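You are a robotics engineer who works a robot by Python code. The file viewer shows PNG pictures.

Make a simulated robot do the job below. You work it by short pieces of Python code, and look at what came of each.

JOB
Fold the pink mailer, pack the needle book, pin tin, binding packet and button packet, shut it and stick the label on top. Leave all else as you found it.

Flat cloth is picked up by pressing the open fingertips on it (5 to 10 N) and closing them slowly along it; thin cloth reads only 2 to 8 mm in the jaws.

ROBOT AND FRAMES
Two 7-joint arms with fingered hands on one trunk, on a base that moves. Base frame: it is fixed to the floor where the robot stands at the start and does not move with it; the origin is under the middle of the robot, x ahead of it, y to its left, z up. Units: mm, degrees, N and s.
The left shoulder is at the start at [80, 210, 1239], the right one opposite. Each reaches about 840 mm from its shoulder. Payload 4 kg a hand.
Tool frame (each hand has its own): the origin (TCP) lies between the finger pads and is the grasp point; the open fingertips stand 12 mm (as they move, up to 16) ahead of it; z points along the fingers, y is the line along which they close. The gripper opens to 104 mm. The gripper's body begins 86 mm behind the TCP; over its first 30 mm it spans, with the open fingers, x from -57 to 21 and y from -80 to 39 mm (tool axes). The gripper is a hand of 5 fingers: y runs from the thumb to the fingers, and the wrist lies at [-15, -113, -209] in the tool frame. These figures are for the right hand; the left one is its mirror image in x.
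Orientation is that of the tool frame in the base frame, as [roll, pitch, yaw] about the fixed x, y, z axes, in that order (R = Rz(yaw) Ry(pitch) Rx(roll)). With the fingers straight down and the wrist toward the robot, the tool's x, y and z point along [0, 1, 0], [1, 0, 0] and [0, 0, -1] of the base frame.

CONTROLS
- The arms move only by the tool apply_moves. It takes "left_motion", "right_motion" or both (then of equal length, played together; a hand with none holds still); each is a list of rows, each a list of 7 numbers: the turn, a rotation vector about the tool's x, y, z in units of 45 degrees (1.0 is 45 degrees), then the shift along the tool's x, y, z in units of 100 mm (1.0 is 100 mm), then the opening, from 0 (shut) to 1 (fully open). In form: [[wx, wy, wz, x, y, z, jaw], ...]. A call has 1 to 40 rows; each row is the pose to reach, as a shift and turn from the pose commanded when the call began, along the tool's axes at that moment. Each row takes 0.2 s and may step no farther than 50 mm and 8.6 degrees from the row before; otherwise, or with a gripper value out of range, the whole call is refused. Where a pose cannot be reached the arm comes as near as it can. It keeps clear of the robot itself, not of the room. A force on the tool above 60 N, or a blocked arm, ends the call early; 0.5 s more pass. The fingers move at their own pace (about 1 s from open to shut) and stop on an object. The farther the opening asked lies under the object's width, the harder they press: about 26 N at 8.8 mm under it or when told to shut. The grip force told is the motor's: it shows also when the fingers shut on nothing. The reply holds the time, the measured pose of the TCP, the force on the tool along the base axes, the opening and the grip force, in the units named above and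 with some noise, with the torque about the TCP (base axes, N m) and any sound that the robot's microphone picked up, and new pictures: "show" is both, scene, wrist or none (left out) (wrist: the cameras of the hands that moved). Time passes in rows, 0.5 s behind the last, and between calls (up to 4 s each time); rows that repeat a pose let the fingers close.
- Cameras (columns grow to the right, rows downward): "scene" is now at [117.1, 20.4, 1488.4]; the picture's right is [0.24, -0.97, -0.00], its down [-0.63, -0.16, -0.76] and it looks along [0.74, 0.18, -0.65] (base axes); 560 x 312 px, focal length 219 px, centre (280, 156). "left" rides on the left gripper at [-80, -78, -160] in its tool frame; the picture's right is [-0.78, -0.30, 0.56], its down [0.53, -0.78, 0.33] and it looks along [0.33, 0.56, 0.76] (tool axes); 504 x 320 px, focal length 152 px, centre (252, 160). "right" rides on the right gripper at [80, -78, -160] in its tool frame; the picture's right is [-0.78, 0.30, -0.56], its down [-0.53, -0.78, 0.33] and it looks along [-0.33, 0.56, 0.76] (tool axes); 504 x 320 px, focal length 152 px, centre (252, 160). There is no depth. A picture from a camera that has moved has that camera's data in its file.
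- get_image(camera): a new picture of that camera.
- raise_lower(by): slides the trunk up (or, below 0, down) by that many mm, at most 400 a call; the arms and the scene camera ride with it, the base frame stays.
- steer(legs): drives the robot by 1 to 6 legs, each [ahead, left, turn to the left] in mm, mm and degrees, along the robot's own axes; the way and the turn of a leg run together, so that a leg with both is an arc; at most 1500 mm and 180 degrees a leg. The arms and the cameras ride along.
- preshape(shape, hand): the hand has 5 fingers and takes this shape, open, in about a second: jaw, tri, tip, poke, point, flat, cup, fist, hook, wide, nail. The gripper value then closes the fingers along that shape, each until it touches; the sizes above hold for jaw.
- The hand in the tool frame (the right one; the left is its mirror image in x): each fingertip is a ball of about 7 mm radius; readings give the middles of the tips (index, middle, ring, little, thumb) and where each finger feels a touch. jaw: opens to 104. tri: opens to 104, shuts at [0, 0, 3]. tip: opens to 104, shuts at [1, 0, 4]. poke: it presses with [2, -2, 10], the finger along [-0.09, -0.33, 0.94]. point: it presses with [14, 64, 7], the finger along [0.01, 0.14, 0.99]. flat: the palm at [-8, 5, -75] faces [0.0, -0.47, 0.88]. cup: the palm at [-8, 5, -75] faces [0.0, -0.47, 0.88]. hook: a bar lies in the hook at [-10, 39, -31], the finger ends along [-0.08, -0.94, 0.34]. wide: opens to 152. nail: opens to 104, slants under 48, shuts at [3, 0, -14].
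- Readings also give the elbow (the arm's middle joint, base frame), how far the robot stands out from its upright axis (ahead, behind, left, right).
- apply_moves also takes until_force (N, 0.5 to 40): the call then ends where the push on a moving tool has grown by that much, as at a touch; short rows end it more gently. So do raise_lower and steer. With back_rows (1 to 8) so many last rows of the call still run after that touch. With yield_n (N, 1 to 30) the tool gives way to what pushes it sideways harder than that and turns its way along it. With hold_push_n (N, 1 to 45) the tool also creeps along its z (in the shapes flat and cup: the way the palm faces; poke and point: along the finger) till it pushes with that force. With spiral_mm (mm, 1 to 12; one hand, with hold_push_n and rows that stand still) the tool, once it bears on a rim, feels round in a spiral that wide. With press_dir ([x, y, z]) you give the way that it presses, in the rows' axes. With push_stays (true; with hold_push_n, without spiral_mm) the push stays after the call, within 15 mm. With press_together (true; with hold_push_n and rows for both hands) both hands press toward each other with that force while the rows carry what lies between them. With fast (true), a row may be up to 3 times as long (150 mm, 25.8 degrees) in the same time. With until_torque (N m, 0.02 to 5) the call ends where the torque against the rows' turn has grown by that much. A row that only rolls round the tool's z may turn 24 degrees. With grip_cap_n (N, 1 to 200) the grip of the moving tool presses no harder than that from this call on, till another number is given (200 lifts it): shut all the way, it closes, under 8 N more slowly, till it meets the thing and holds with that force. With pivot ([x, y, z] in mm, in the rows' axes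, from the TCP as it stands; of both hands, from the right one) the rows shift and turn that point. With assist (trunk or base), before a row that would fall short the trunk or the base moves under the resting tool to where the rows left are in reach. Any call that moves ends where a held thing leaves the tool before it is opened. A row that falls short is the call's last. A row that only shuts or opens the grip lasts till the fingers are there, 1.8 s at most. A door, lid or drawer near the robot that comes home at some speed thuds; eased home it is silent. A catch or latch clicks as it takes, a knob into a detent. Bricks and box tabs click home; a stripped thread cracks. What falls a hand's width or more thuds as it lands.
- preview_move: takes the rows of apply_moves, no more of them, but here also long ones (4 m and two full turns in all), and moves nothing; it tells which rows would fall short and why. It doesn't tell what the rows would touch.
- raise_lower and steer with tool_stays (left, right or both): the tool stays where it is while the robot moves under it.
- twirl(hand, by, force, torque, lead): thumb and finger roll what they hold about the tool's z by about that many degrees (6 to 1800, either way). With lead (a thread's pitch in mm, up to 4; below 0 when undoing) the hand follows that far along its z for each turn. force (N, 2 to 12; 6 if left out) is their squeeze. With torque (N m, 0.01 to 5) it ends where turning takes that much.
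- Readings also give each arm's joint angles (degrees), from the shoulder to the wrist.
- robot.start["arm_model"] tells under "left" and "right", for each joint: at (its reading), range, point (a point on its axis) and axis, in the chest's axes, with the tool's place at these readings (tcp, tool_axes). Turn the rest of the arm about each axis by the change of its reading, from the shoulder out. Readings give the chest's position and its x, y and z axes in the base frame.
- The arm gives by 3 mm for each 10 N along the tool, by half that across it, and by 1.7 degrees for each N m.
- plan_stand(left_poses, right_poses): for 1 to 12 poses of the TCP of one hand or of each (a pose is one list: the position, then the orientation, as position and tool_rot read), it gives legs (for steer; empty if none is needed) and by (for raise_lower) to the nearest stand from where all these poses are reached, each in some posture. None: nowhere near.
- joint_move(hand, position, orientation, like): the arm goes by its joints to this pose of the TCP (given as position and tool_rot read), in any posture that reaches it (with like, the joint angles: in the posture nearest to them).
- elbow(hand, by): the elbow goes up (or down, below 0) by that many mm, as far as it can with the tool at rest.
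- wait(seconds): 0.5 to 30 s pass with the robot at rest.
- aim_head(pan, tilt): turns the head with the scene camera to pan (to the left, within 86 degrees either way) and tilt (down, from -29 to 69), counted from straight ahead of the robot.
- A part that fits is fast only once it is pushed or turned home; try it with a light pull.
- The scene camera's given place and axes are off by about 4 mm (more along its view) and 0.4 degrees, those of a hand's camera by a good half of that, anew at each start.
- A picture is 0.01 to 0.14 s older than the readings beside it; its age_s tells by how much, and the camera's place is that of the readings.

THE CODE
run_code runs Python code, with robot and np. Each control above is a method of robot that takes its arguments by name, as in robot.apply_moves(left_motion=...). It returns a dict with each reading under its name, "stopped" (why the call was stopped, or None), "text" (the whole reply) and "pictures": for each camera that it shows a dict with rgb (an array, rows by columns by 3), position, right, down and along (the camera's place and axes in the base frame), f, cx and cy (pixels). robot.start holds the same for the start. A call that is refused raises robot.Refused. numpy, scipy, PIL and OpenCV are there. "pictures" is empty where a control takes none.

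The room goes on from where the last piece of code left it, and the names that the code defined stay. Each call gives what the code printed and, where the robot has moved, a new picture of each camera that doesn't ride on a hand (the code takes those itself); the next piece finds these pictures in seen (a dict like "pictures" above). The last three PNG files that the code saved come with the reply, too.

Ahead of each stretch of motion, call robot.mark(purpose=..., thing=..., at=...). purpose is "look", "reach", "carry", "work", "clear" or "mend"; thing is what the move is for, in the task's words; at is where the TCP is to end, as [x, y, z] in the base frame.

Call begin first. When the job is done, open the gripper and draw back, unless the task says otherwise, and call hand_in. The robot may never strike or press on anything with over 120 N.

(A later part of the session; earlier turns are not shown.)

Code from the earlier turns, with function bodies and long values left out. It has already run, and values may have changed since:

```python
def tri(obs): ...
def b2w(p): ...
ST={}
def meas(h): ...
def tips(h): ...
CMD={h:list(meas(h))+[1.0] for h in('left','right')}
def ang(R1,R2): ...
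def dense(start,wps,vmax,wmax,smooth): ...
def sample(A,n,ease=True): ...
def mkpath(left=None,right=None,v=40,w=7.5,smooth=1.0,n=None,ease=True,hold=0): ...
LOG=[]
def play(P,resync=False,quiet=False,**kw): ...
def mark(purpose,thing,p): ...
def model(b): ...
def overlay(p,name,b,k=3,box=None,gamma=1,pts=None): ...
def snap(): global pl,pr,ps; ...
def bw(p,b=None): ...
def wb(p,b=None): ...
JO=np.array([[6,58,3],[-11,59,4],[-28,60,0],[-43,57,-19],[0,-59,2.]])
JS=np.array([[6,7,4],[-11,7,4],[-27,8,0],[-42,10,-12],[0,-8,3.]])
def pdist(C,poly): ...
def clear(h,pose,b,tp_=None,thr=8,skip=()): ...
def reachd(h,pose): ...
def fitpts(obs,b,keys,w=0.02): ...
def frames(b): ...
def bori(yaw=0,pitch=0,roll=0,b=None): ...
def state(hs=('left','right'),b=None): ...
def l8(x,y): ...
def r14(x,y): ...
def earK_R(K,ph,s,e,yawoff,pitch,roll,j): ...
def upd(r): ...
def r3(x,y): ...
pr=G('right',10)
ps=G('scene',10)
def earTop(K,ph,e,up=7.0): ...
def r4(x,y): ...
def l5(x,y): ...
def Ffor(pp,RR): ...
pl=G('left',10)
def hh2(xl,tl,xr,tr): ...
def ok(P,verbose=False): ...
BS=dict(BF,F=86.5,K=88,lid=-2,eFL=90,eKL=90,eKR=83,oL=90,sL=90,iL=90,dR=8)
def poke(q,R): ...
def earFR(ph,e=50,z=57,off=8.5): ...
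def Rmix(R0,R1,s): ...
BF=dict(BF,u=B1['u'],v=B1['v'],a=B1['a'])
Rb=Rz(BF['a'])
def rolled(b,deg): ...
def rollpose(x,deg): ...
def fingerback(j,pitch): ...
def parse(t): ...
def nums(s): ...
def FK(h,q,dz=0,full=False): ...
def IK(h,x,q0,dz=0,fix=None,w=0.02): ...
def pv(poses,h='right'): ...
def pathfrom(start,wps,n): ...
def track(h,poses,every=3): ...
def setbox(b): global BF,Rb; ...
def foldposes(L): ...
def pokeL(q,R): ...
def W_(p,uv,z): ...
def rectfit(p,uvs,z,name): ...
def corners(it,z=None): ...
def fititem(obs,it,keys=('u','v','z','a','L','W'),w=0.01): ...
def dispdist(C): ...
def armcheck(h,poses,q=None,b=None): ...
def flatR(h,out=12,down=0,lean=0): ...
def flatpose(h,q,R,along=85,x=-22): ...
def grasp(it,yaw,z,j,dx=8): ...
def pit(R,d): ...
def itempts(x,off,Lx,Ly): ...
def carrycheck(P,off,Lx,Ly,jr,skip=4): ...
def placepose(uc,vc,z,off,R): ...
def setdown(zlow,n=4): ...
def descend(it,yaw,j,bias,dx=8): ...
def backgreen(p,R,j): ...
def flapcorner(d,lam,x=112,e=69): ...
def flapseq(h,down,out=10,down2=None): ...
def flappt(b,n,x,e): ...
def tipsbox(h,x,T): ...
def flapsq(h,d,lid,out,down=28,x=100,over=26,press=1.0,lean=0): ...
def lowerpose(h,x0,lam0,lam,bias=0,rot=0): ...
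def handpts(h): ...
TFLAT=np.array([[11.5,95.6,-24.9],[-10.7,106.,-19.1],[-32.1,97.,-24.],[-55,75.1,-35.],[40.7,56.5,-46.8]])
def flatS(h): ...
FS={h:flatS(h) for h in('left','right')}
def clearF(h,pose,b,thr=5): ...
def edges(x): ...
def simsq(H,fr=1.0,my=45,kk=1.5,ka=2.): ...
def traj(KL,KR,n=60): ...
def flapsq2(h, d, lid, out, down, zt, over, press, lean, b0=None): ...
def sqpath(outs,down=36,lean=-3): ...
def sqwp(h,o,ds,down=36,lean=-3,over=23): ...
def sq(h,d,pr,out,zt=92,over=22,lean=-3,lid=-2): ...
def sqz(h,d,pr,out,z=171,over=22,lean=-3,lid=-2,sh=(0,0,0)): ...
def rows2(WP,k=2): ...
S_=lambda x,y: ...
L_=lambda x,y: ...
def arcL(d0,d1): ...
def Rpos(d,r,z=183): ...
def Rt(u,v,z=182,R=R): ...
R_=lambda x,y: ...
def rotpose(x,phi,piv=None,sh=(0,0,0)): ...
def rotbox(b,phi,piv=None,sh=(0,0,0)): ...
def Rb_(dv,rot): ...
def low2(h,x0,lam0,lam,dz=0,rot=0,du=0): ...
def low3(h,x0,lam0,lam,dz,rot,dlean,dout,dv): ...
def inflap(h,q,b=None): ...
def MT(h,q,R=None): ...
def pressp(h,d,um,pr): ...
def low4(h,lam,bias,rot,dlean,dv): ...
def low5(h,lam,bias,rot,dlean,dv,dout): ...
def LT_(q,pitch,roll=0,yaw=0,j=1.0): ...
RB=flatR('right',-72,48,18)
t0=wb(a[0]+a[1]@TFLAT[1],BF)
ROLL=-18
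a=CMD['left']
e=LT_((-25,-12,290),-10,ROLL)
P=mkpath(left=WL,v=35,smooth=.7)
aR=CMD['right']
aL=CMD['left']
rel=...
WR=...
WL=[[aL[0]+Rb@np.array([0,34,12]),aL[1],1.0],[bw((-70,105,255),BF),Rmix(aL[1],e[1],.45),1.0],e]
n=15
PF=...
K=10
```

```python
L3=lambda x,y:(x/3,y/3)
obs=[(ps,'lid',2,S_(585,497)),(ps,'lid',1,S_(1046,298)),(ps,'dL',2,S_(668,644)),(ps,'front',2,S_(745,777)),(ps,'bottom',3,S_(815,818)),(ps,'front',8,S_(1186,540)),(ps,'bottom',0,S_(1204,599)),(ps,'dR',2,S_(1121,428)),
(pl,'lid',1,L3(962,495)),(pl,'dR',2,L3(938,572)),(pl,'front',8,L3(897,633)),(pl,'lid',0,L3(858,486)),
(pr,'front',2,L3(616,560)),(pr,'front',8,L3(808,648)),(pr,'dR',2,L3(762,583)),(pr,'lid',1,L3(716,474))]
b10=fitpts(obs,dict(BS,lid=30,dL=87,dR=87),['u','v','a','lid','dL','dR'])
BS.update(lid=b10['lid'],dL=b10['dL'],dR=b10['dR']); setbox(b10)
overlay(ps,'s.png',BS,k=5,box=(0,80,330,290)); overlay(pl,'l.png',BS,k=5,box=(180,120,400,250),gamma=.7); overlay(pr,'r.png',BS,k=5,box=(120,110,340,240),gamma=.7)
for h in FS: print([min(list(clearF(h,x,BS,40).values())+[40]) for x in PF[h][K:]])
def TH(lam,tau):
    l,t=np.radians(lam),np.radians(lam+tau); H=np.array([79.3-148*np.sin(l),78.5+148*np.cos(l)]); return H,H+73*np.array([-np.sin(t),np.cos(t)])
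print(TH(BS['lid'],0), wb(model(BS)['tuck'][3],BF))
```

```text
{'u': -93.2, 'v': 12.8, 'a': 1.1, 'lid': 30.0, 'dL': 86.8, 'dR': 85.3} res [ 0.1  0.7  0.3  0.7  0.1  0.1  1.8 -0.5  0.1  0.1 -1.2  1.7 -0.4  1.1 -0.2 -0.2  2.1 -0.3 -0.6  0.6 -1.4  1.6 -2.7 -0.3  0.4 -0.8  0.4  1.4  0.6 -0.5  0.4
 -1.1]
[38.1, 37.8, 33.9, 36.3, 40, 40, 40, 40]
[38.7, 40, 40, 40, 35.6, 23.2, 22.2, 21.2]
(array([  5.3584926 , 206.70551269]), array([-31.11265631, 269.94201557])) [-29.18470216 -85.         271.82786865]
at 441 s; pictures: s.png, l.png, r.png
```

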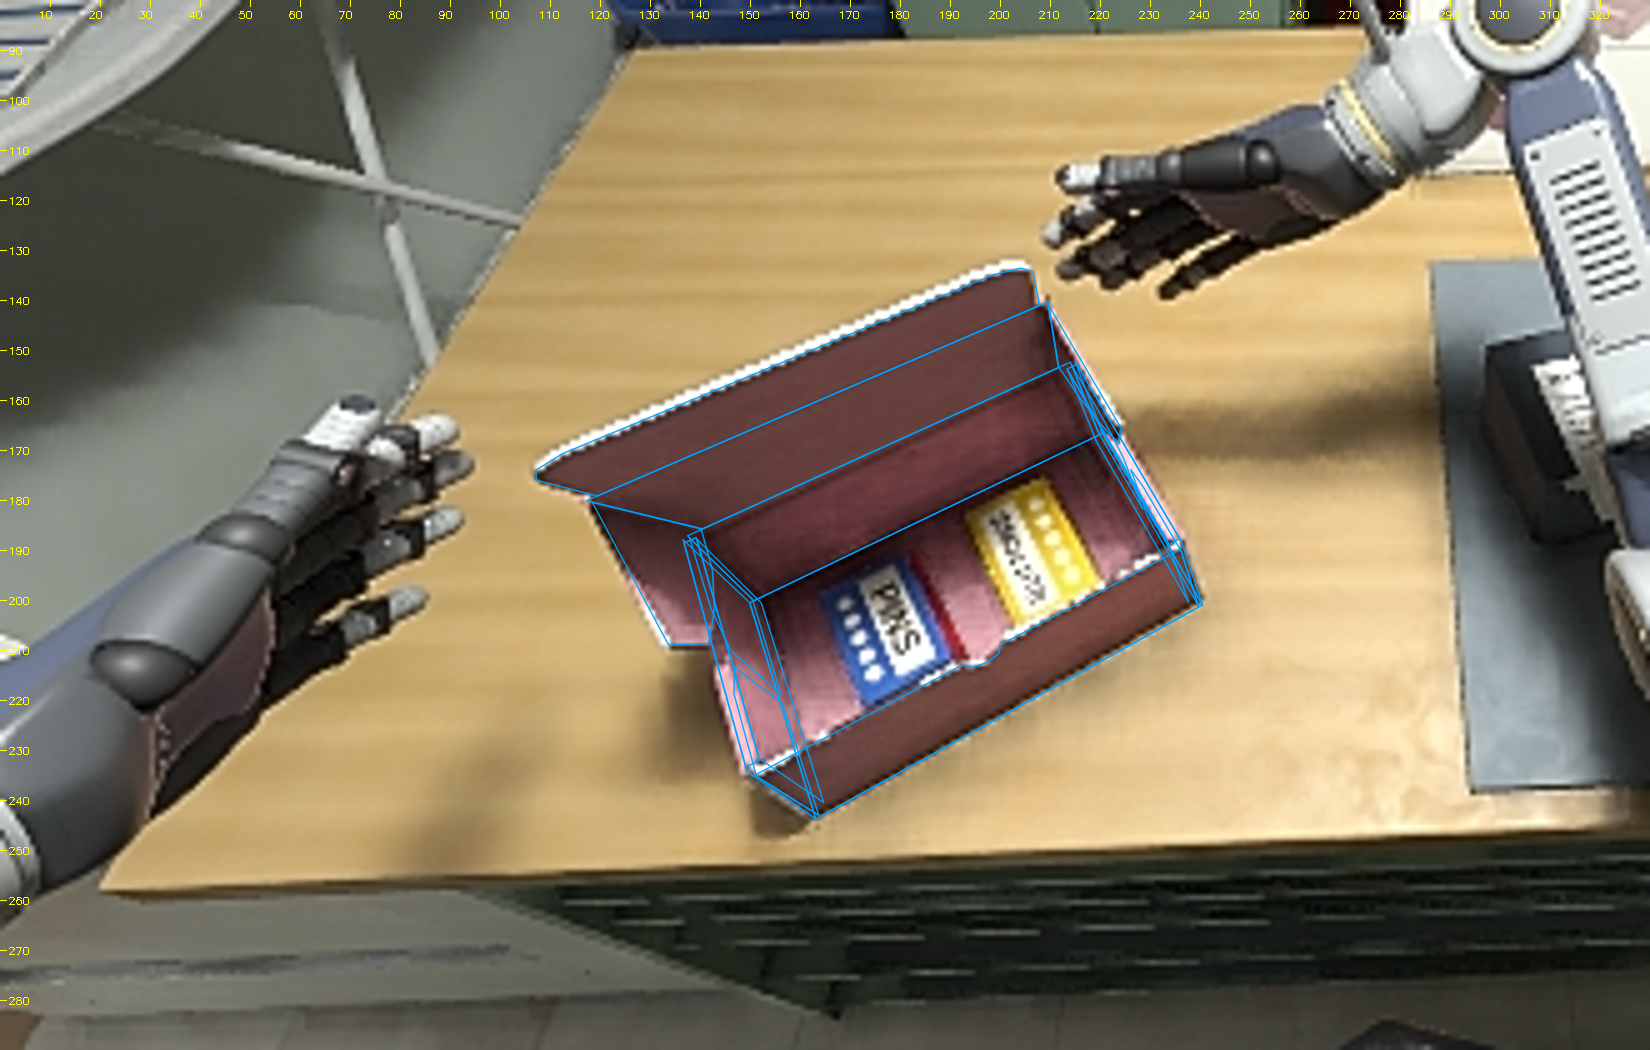

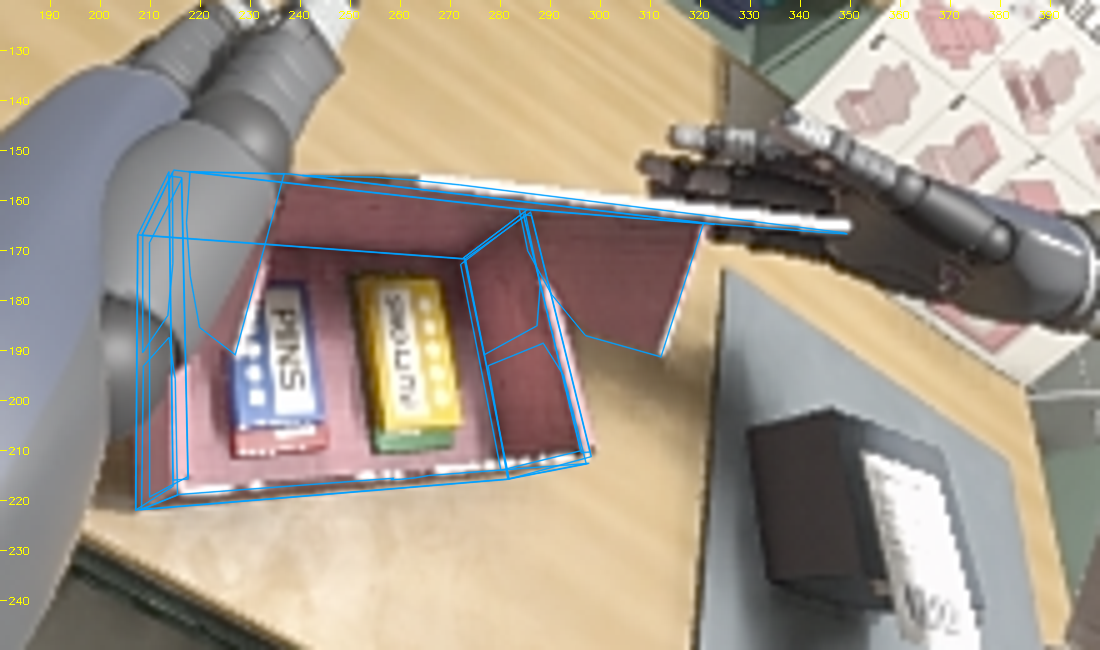

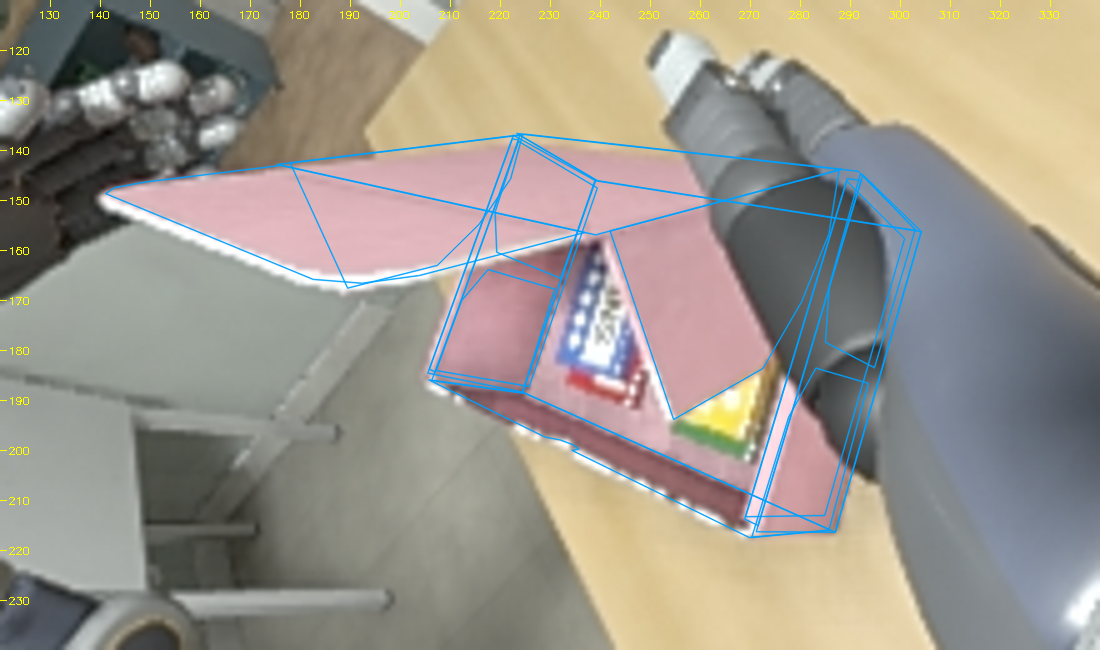

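```python
print(JO,JS)
JW=np.array([[6,85,-14],[-11,85,-13],[-28,85,-17],[-43,78,-34],[0,-84,-13.]])
def widetips(w):  # w: opening in mm
    return JS+(JO-JS)*w/104 if w<=104 else JO+(JW-JO)*(w-104)/48
def clr(h,x,b,T,thr=40): 
    d=clear(h,x,b,T,thr); return min(d.items(),key=lambda k:k[1]) if d else None
for i in range(K-1,len(PF['left'])):
    x=PF['left'][i]; print(i,[clr('left',x,BS,TFLAT*(1-f)+JW*f) for f in(0,.5,1)])
def fingeron(lam,xf,p,roll,T,v=-12,gap=0,tau=0):
    # hand pose with the lowest fingertip on the lid's outer face, the middle tip at xf along the lid
    R=bori(0,p,roll); o,ea,ee,nn=frames(dict(BS,lid=lam))['lid']; tp_=(T*[-1,1,1])@R.T
    P0=o+xf*ee+v*ea-tp_[1]; d=((P0+tp_[:4]-o)@-nn).min(); return [P0-nn*(8.3+gap-d),R,1.0]
T112=widetips(112)
for roll in(-18,-28):
  for p in(-27,-20):
    seq=[fingeron(30,152,p+4,roll,T112,gap=10),fingeron(40,120,p,roll,T112),fingeron(51,103,p,roll,T112)]
    print('roll',roll,'p',p)
    for x,l in zip(seq,(30,40,51)):
        Tt=bw([TH(l,0)[1][0],wb(x[0]+x[1]@T112[4],BF)[1],TH(l,0)[1][1]],BF); print('   T in tool',(x[1].T@(Tt-x[0])).round(),clear('left',x,dict(BS,lid=l),T112,3))
    P=mkpath(left=[[seq[0][0]+Rb@np.array([0,110,10]),Rmix(CMD['left'][1],seq[0][1],.7),1.0]]+seq,v=30); track('left',P['left'],4); print(ok(P,True))
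```

```text
[[  6.  58.   3.]
 [-11.  59.   4.]
 [-28.  60.   0.]
 [-43.  57. -19.]
 [  0. -59.   2.]] [[  6.   7.   4.]
 [-11.   7.   4.]
 [-27.   8.   0.]
 [-42.  10. -12.]
 [  0.  -8.   3.]]
9 [None, ('middletip>lid', 34), ('middletip>lid', 28)]
10 [('thumb>tuck', 38), ('ringtip>lid', 34), ('middletip>tuck', 25)]
11 [('ring>tuck', 37), ('ring>tuck', 32), ('ringtip>tuck', 26)]
12 [('ring>tuck', 34), ('ring>tuck', 30), ('ringtip>tuck', 33)]
13 [('little>tuck', 32), ('little>tuck', 32), ('little>tuck', 33)]
14 [('little>tuck', 38), ('thumbtip>tuck', 37), None]
15 [None, None, None]
16 [None, None, None]
17 [None, None, None]
roll -18 p -27
   T in tool [  1.  -3. -24.] {}
   T in tool [ -4. -32. -28.] {'middletip>lid': 0, 'ringtip>lid': 1}
   T in tool [ -2. -53. -13.] {'middletip>lid': 0, 'ringtip>lid': 0, 'thumb>tuck': -2, 'thumbtip>tuck': 0}
   0 [ 51.  33. -34. 121.  67. -97.  56.] 0.0 elb [-423.  319.  126.]
   4 [  38.   59.  -40.  105.   68. -107.   55.] 0.0 elb [-321.  358.  218.]
   8 [  18.   69.  -49.   95.   63. -108.   62.] 0.0 elb [-251.  295.  267.]
   11 [  20.   61.  -54.   96.   60. -104.   59.] 0.0 elb [-273.  298.  230.]
every row is in reach
True
roll -18 p -20
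   T in tool [ -4.   1. -30.] {}
   T in tool [ -8. -27. -39.] {'middletip>lid': 0, 'ringtip>lid': 1}
   T in tool [ -6. -50. -26.] {'middletip>lid': 0, 'ringtip>lid': 0, 'thumb>tuck': -3}
   0 [ 52.  33. -35. 121.  66. -96.  56.] 0.0 elb [-425.  317.  125.]
   4 [  39.   56.  -41.  110.   63. -105.   55.] 0.0 elb [-330.  356.  206.]
   8 [  19.   66.  -50.  102.   56. -106.   65.] 0.0 elb [-259.  297.  253.]
   11 [  22.   57.  -56.  103.   52. -101.   62.] 0.0 elb [-285.  301.  216.]
every row is in reach
True
roll -28 p -27
   T in tool [  0.  -4. -25.] {}
   T in tool [ -6. -33. -29.] {'middletip>lid': 2, 'ringtip>lid': 0}
   T in tool [ -4. -54. -13.] {'middletip>lid': 3, 'ringtip>lid': 0, 'thumb>tuck': -4, 'thumbtip>tuck': -1}
   0 [ 51.  33. -34. 120.  67. -96.  55.] 0.0 elb [-423.  319.  127.]
   4 [  37.   57.  -39.  104.   70. -104.   53.] 0.0 elb [-324.  351.  208.]
   8 [  23.   60.  -47.   98.   65. -101.   57.] 0.0 elb [-281.  308.  225.]
   10 [ 25.  54. -51.  98.  62. -98.  54.] 0.0 elb [-302.  309.  201.]
every row is in reach
True
roll -28 p -20
   T in tool [ -6.   0. -30.] {}
   T in tool [-12. -28. -37.] {'middletip>lid': 2, 'ringtip>lid': 0}
   T in tool [ -9. -50. -24.] {'middletip>lid': 3, 'ringtip>lid': 0, 'thumb>tuck': -5}
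   0 [ 52.  33. -34. 121.  66. -96.  55.] 0.0 elb [-425.  317.  125.]
   4 [  38.   53.  -41.  110.   64. -101.   54.] 0.0 elb [-334.  347.  195.]
   8 [ 25.  56. -49. 105.  57. -99.  60.] 0.0 elb [-294.  309.  209.]
   10 [ 27.  50. -53. 105.  54. -96.  57.] 0.0 elb [-317.  310.  186.]
every row is in reach
True
at 441 s; pictures: scene
```

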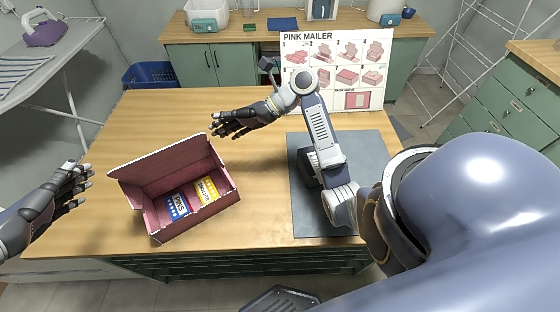

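```python
mark('reach','tuck flap of the pink mailer',fingeron(30,152,-21,-18,T112,gap=10)[0])
r=robot.preshape(shape='wide',hand='left'); upd(r); LOG.append(r['text']); CMD['left'][2]=1.0
print(ST['left_fingertips'],ST['left_width'],r['stopped']); JWm=np.array(ST['left_fingertips'])*[-1,1,1]
snap(); overlay(ps,'s.png',None,k=10,box=(0,130,130,240),gamma=.7,pts=list(tips('left'))); overlay(pr,'r.png',None,k=10,box=(50,100,190,220),gamma=.6,pts=list(tips('left'))); overlay(pl,'l.png',BS,k=3,gamma=.7,pts=list(tips('left')))
```

```text
[[-5.7, 81.9, -14.0], [11.1, 84.1, -13.1], [27.6, 85.1, -18.2], [47.8, 78.3, -38.2], [-11.5, -74.7, -8.1]] 127.4 None
at 442 s; pictures: scene, s.png, r.png, l.png
```

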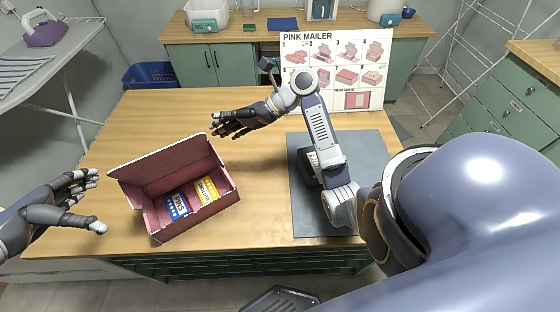

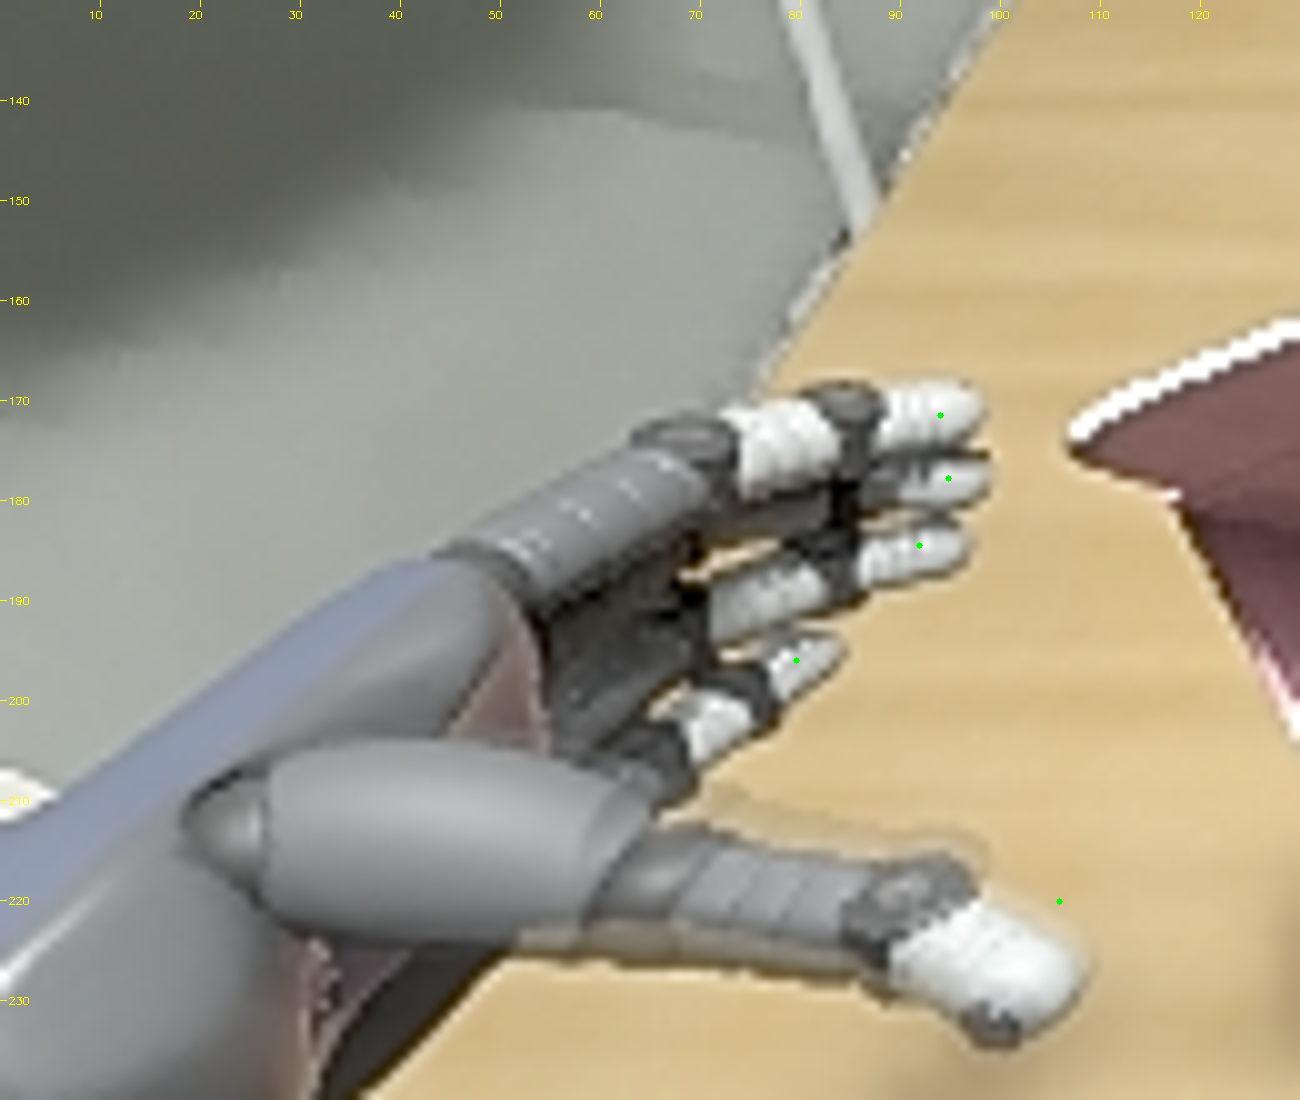

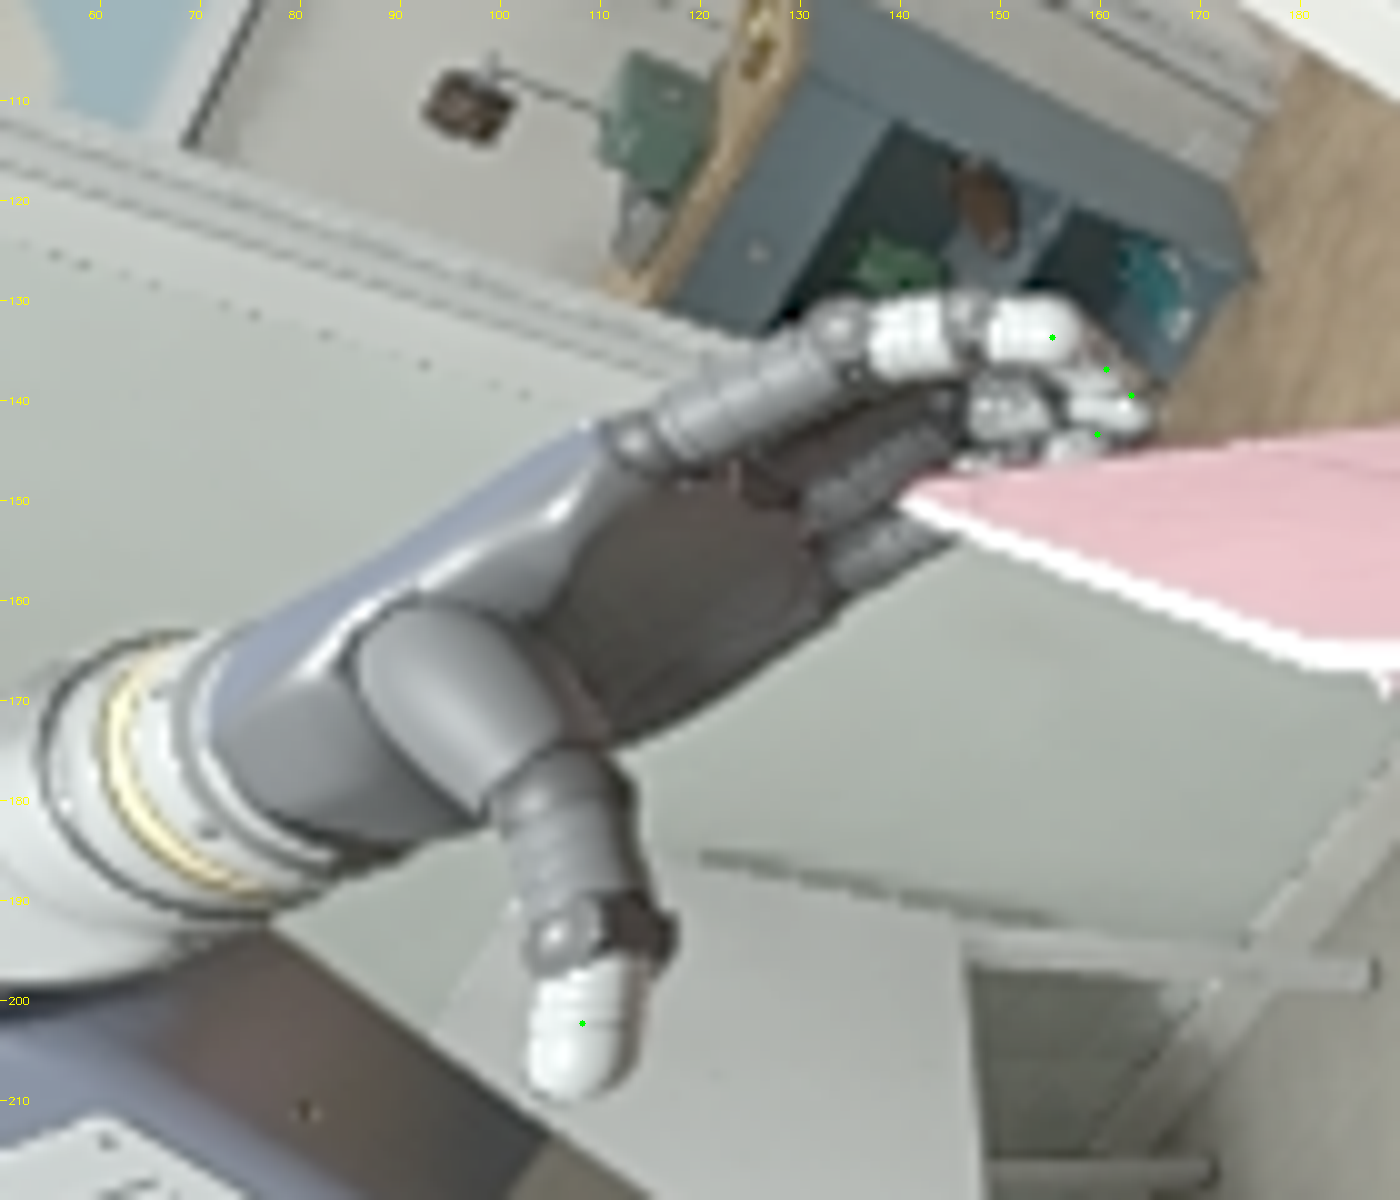

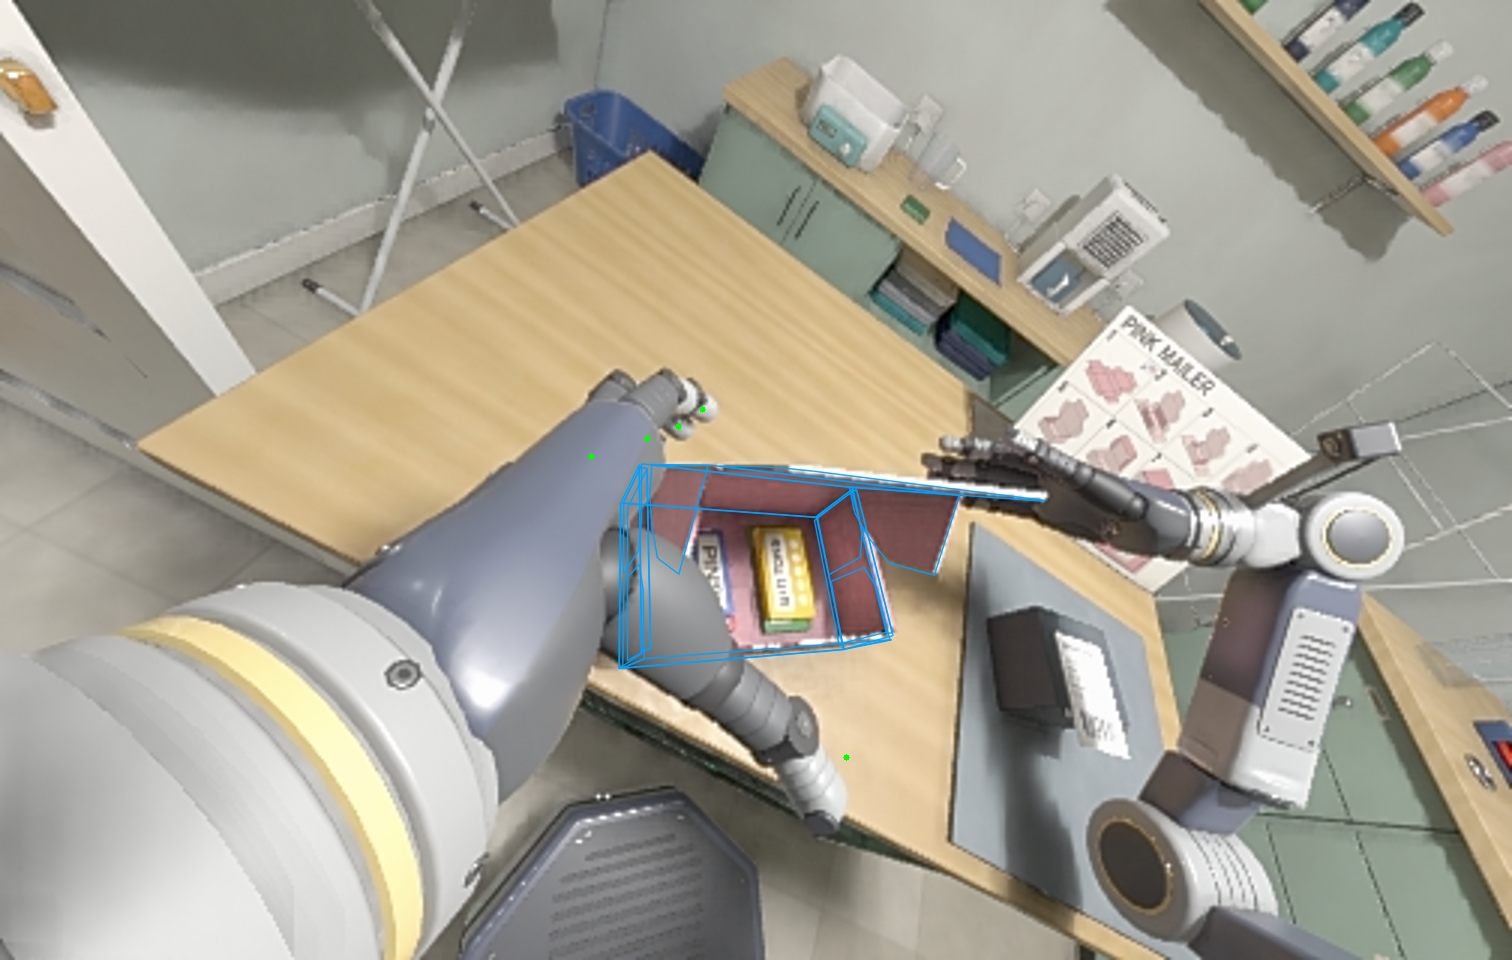

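```python
RB=flatR('right',-72,48,18); N,C,r_=FS['right']; Mb=model(BS)
for u in np.arange(110,80,-.25):
    xB=MT('right',(u,-40,44),RB); D=pdist(xB[0]+C@xB[1].T,Mb['back'])-1-r_
    if D.min()<0: break
print(u,clearF('right',xB,BS,5),tipsbox('right',xB,TFLAT).round().tolist())
WR=[PF['right'][12],MT('right',(118,-80,100),Rmix(PF['right'][12][1],RB,.8)),MT('right',(104,-42,50),RB),xB]
JL=112/152
x1=fingeron(30,152,-21,-18,T112,gap=9); x1[2]=JL
WL=[[x1[0]+Rb@np.array([-15,105,8]),Rmix(CMD['left'][1],x1[1],.6),.8],x1]
P=mkpath(left=WL,right=WR,v=26,w=6.5,smooth=.7)
print(len(P['left']),[clr('left',x,BS,widetips(152*x[2])) for x in P['left']])
print([min(list(clearF('right',x,BS,40).values())+[40]) for x in P['right']]); armcheck('right',P['right'])
print([hh2(a,T112,b,TFLAT)[0] for a,b in zip(P['left'],P['right'])])
if ok(P) and min((clr('left',x,BS,widetips(152*x[2])) or (0,40))[1] for x in P['left'])>5:
    mark('reach','tuck flap and back wall of the pink mailer',x1[0])
    r=play(P); state(); print(ST['left_fingertips'],ST['left_width'])
    snap(); overlay(ps,'s.png',BS,k=5,box=(0,40,330,290),pts=list(tips('left'))); overlay(pl,'l.png',BS,k=4,box=(120,80,420,320),gamma=.7,pts=list(tips('left'))); overlay(pr,'r.png',BS,k=3,gamma=.7,pts=list(tips('left')))
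```

```text
89.5 {'index>back': 1.7, 'indextip>back': -0.1, 'middletip>back': 4.2, 'ringtip>back': 3.9, 'little>back': 1.4, 'littletip>back': -0.0, 'index>lid': 2.0, 'indextip>lid': 2.6, 'thumb>lid': 0.8, 'thumbtip>lid': 4.0, 'little>eKR': 1.6, 'little>oR': 1.9, 'little>sR': 4.4} [[86.0, -31.0, 67.0], [89.0, -40.0, 44.0], [89.0, -63.0, 38.0], [85.0, -96.0, 42.0], [75.0, -37.0, 119.0]]
10 [('middletip>tuck', 24), ('middletip>tuck', 18), ('middletip>tuck', 12), ('middletip>tuck', 8), ('middletip>tuck', 7), ('ringtip>tuck', 5), ('ringtip>tuck', 7), ('ringtip>tuck', 8), ('middletip>tuck', 9), ('middletip>tuck', 9)]
[37.3, 38.9, 40, 40, 40, 33.8, 23.0, 17.3, 9.3, -0.1]
right forearm to disp 31 table 81 box 91; q6 -108..-103 q end [  12.   55.  -31.   50.   66. -103.   11.]
[241, 229, 215, 203, 187, 160, 134, 113, 97, 84]
at 442 s; pictures: scene
```

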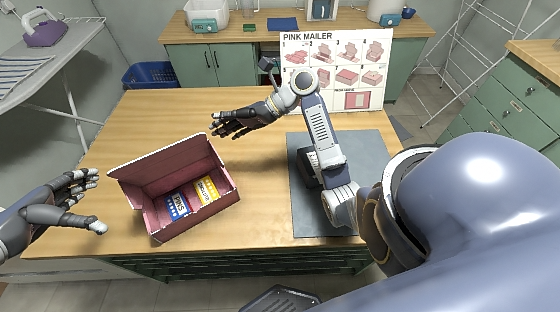

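```python
RB=flatR('right',-76,48,13)
for u in np.arange(110,80,-.25):
    xB=MT('right',(u,-38,44),RB); D=pdist(xB[0]+C@xB[1].T,Mb['back'])-1-r_
    if D.min()<0: break
print(u,clearF('right',xB,BS,8),tipsbox('right',xB,TFLAT).round().tolist(),reachd('right',xB))
WR=[PF['right'][12],MT('right',(118,-80,100),Rmix(PF['right'][12][1],RB,.8)),MT('right',(103,-40,50),RB),xB]
VL=3
x1=fingeron(30,152,-21,-18,T112,v=VL,gap=10); x1[2]=JL
WL=[[x1[0]+Rb@np.array([-3,95,10]),Rmix(CMD['left'][1],x1[1],.6),.8],x1]
P=mkpath(left=WL,right=WR,v=26,w=6.5,smooth=.7)
print(len(P['left']),[clr('left',x,BS,widetips(152*x[2])) for x in P['left']])
print([min(list(clearF('right',x,BS,40).values())+[40]) for x in P['right']]); armcheck('right',P['right'])
if ok(P) and min((clr('left',x,BS,widetips(152*x[2])) or (0,40))[1] for x in P['left'])>6:
    mark('reach','tuck flap and back wall of the pink mailer',x1[0])
    r=play(P); state(); print(ST['left_fingertips'],ST['left_width'])
    snap(); overlay(ps,'s.png',BS,k=5,box=(0,40,330,290),pts=list(tips('left'))); overlay(pl,'l.png',BS,k=4,box=(120,80,420,320),gamma=.7,pts=list(tips('left'))); overlay(pr,'r.png',BS,k=3,gamma=.7,pts=list(tips('left')))
```

```text
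89.25 {'index>back': 3.2, 'indextip>back': 0.9, 'middle>back': 5.7, 'middletip>back': 4.0, 'ring>back': 5.1, 'ringtip>back': 3.5, 'little>back': 1.8, 'littletip>back': -0.2, 'index>lid': 3.5, 'indextip>lid': 3.7, 'ring>lid': 7.0, 'little>lid': 6.9, 'thumb>lid': 5.7, 'little>eKR': 3.1, 'little>oR': 3.6, 'little>sR': 6.0} [[87.0, -29.0, 67.0], [89.0, -38.0, 44.0], [89.0, -61.0, 38.0], [85.0, -94.0, 41.0], [79.0, -36.0, 120.0]] 539.3707800629511
10 [('indextip>tuck', 26), ('middletip>tuck', 22), ('middletip>tuck', 19), ('middletip>tuck', 18), ('middletip>tuck', 19), ('ringtip>tuck', 15), ('ringtip>tuck', 14), ('ringtip>lid', 13), ('middletip>tuck', 11), ('middletip>tuck', 10)]
[37.3, 38.9, 40, 40, 40, 33.7, 22.8, 16.9, 9.0, -0.2]
right forearm to disp 31 table 81 box 91; q6 -109..-104 q end [  10.   57.  -30.   45.   68. -104.   10.]
t 445.3 stopped: None
  left p [-131.2   12.3  247. ] err [ 0.5  0.3 -0.8] aerr 0.7 F [ 0.7 -0.3  0. ] T [ 0.01  0.03 -0.01] w 113.3 g 0.2 q [  26.   75.  -57.   99.   70. -100.   66.] elb [-257.  331.  298.]
  right p [-84.2 -65.9 103.2] err [-1.9  1.  -2.1] aerr 0.2 F [0.4 0.3 0.8] T [ 0.   -0.03  0.  ] w 0.1 g 0.1 q [  11.   56.  -30.   47.   68. -105.   11.] elb [-275. -282.  204.]
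  > left joints allow a turn about the tool's z of: [140.0, -100.0]
  > right joints allow a turn about the tool's z of: [80.0, -50.0]
left tips [[21.1, -11.7, 225.7], [20.6, 3.0, 219.2], [22.5, 18.8, 217.3], [26.4, 41.1, 231.2], [-97.6, 6.7, 267.7]] 
   touch [None, None, None, None, None] Fbox [ 0.7 -0.3  0. ]
right tips [[84.8, -26.7, 65.0], [83.5, -36.5, 42.1], [87.2, -60.6, 34.0], [83.8, -92.9, 38.4], [77.2, -34.9, 117.5]] 
   touch [None, None, None, None, None] Fbox [0.4 0.3 0.8]
[[-5.5, 63.2, 0.5], [10.5, 63.4, 2.0], [26.1, 64.2, -1.6], [42.9, 60.9, -22.0], [-0.3, -63.9, -0.8]] 113.3
at 445 s; pictures: scene, s.png, l.png, r.png
```

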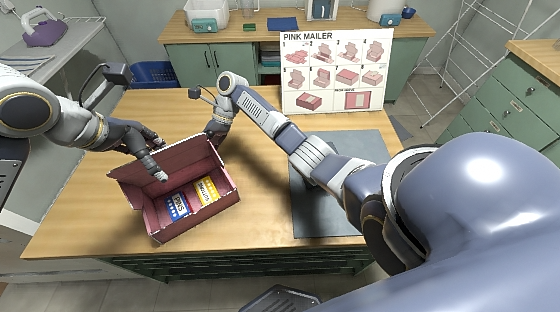

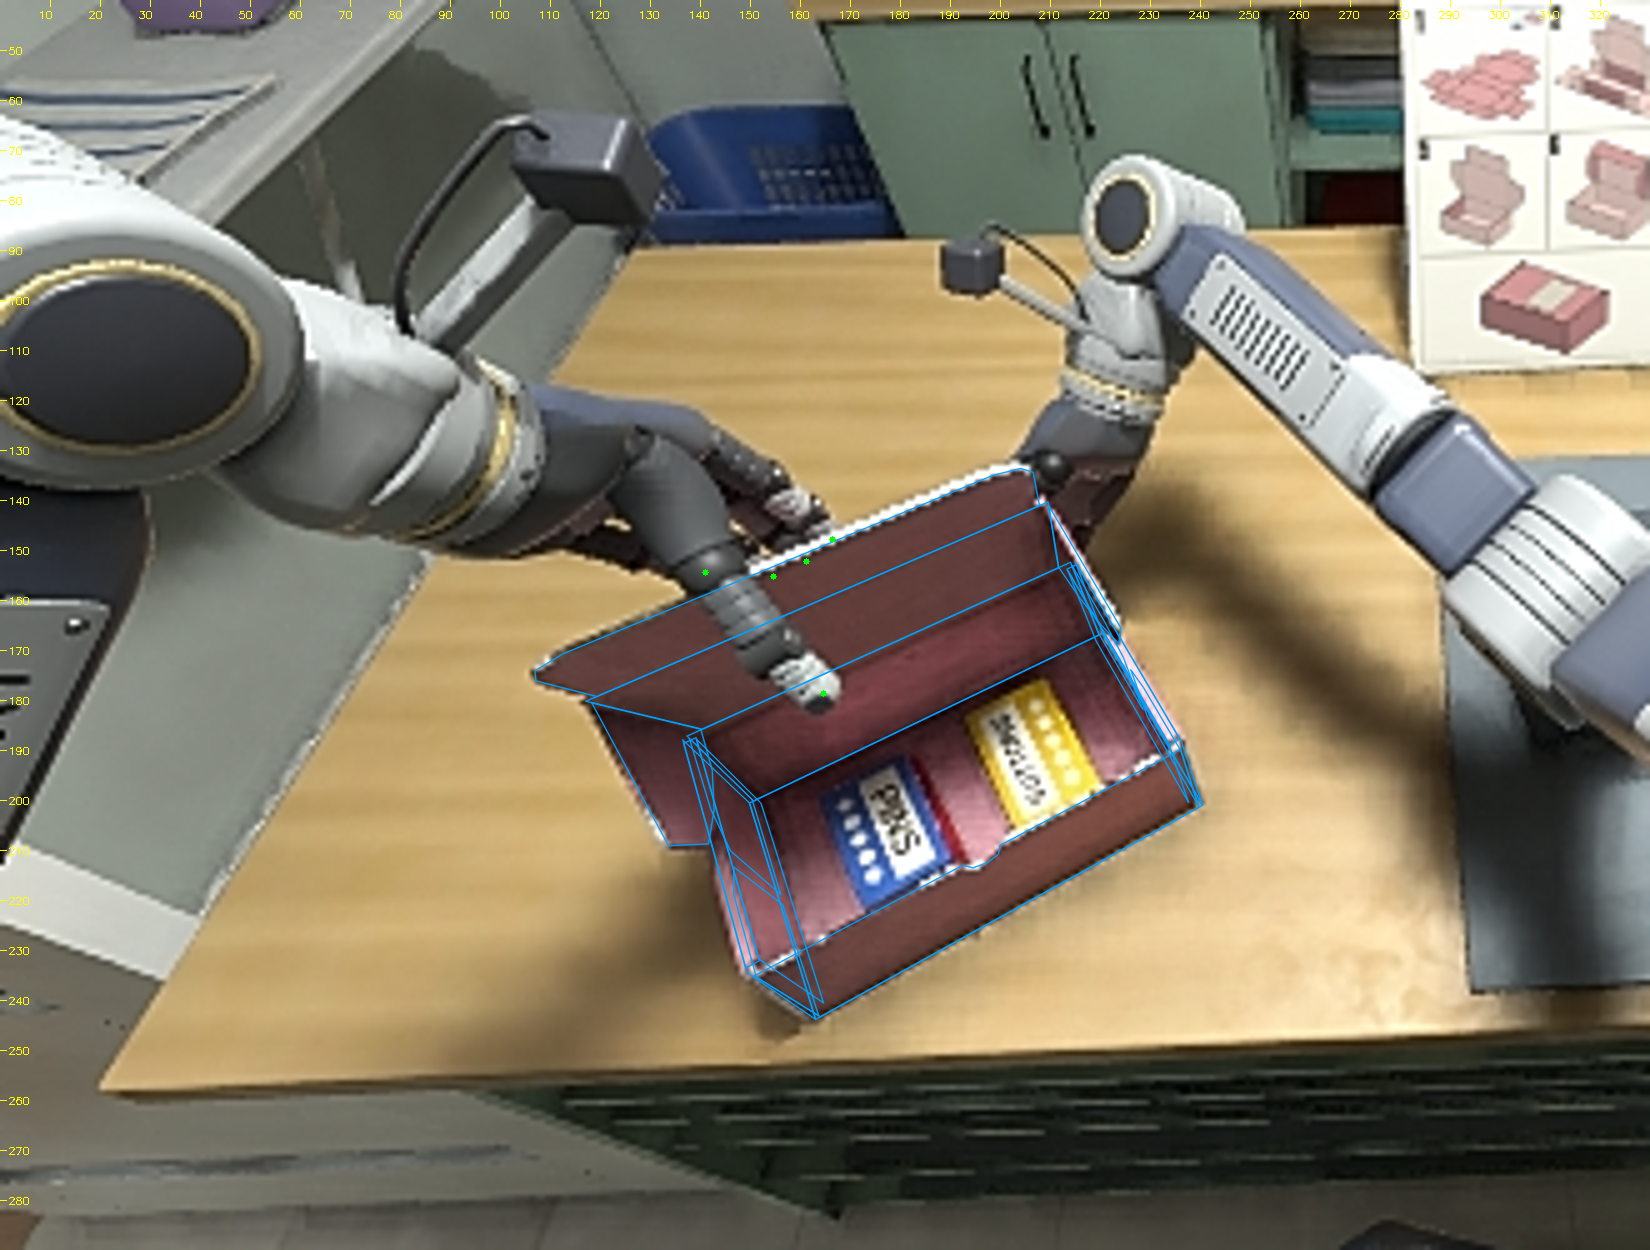

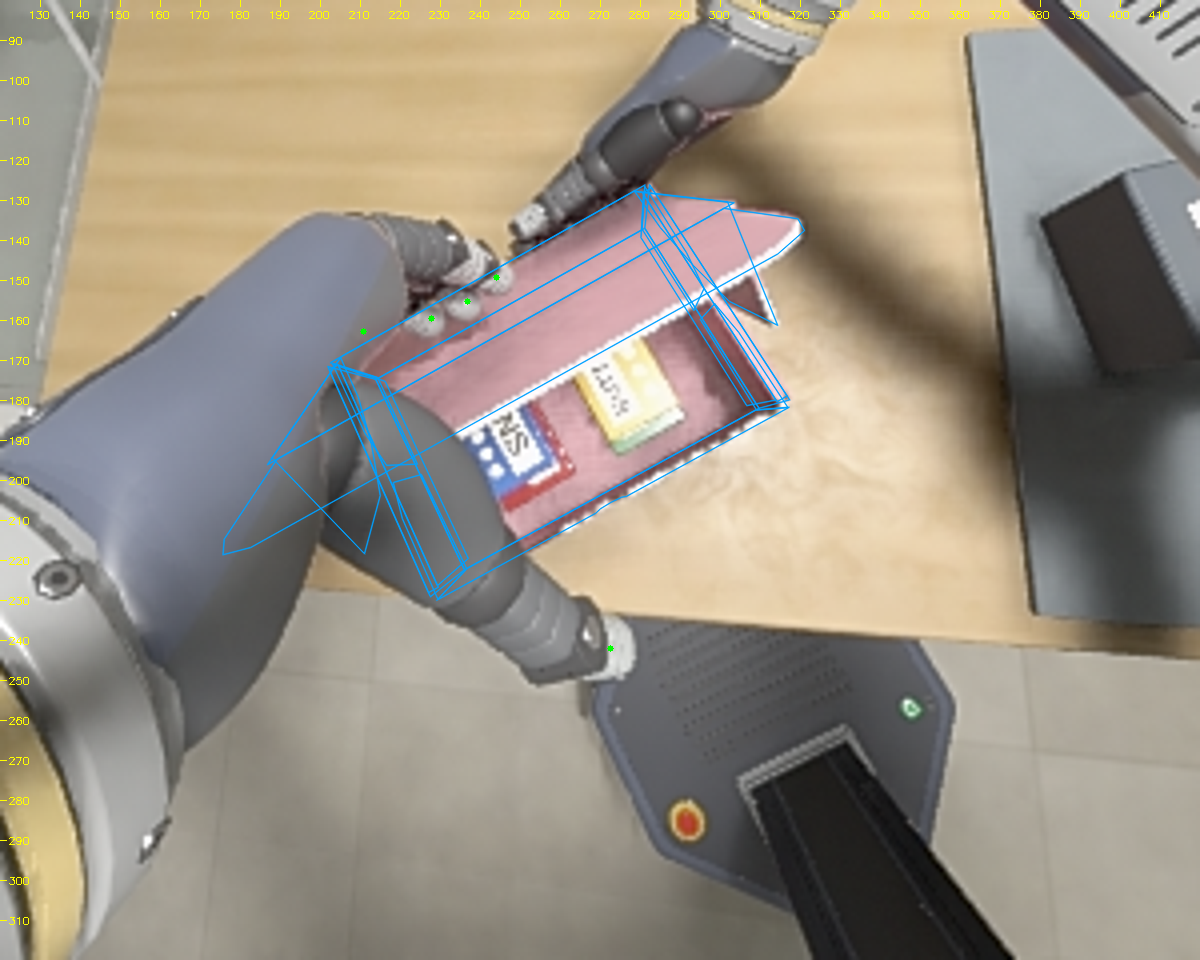

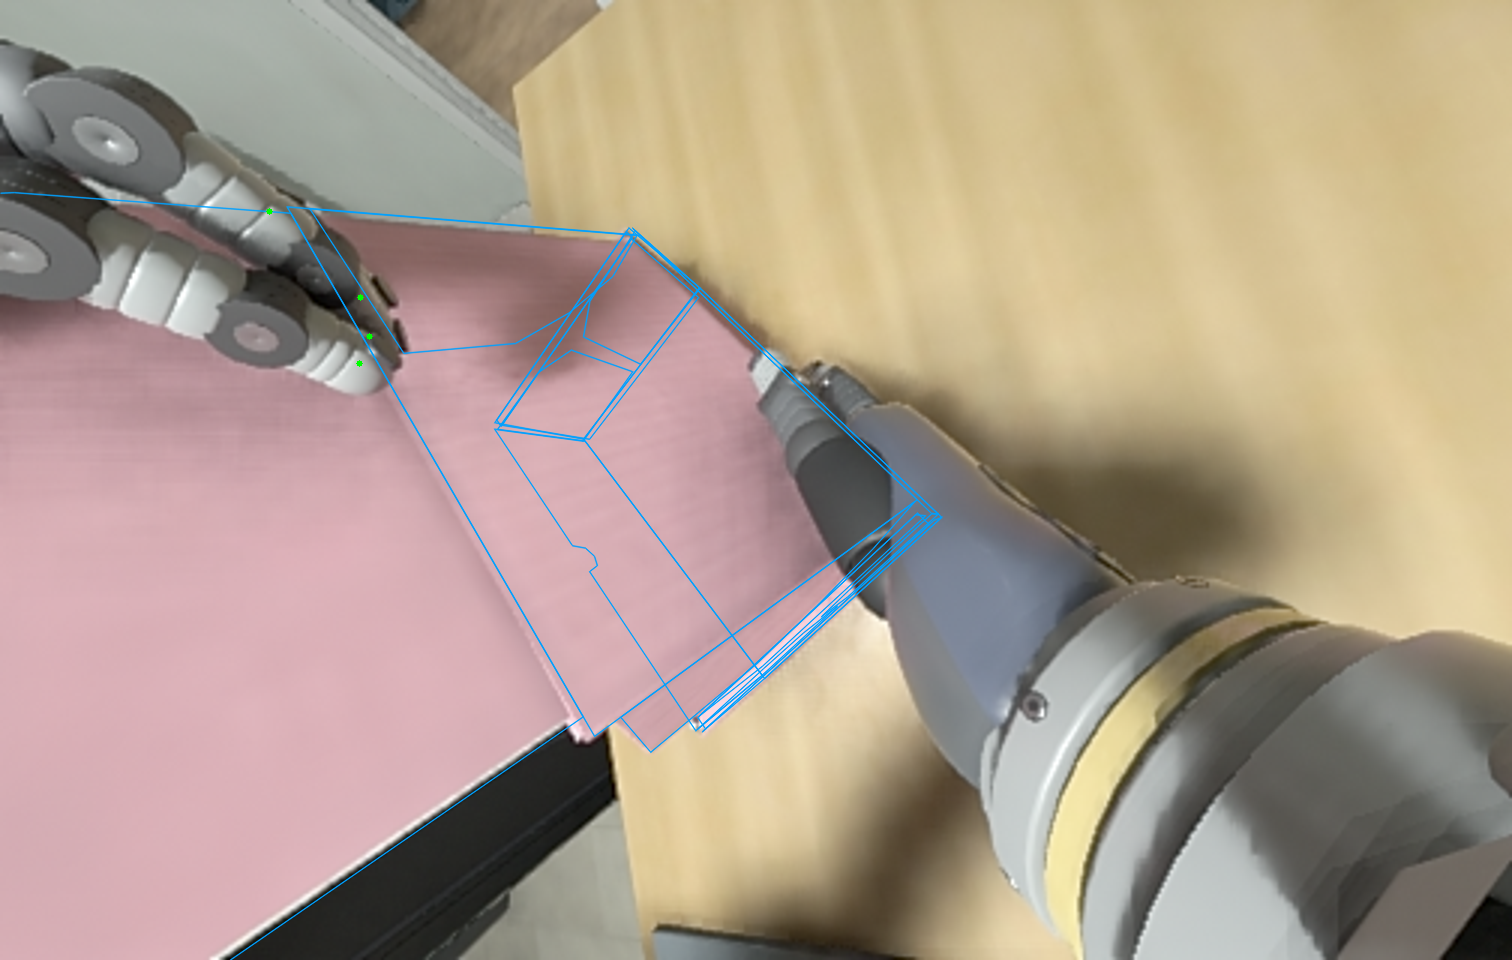

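```python
pL,RL=meas('left')
for nm,a,b in(('IPdisc',(796,640),(590,634)),('IP',(772,655),(566,648)),('MCP',(712,570),(487,585)),('tip',(818,686),(608,648))):
    q=tri([(ps,a[0]/5,40+a[1]/5),(pl,120+b[0]/4,80+b[1]/4)]); 
    q=q[0] if isinstance(q,tuple) else q
    print(nm,q.round(),(RL.T@(b2w(q)-pL)).round(1),(RL.T@(q-pL)).round(1))
def tl(q): return pL+RL@np.array(q,float)
overlay(ps,'s.png',None,k=16,box=(115,115,185,195),gamma=.7); overlay(pl,'l.png',None,k=14,box=(195,170,295,265),gamma=.7)
```

```text
IPdisc [ 623.  352. 1141.] [ -8.3 -61.5 -23.2] [   22.8   380.6 -1156.7]
IP [ 617.  357. 1139.] [ -0.1 -62.4 -23.8] [   28.5   375.  -1154.8]
MCP [ 632.  375. 1166.] [ -6.1 -50.2 -56.8] [   36.7   378.1 -1189.3]
tip [ 616.  347. 1123.] [ -1.3 -64.   -4.5] [   23.6   380.1 -1136.7]
at 445 s; pictures: s.png, l.png
```

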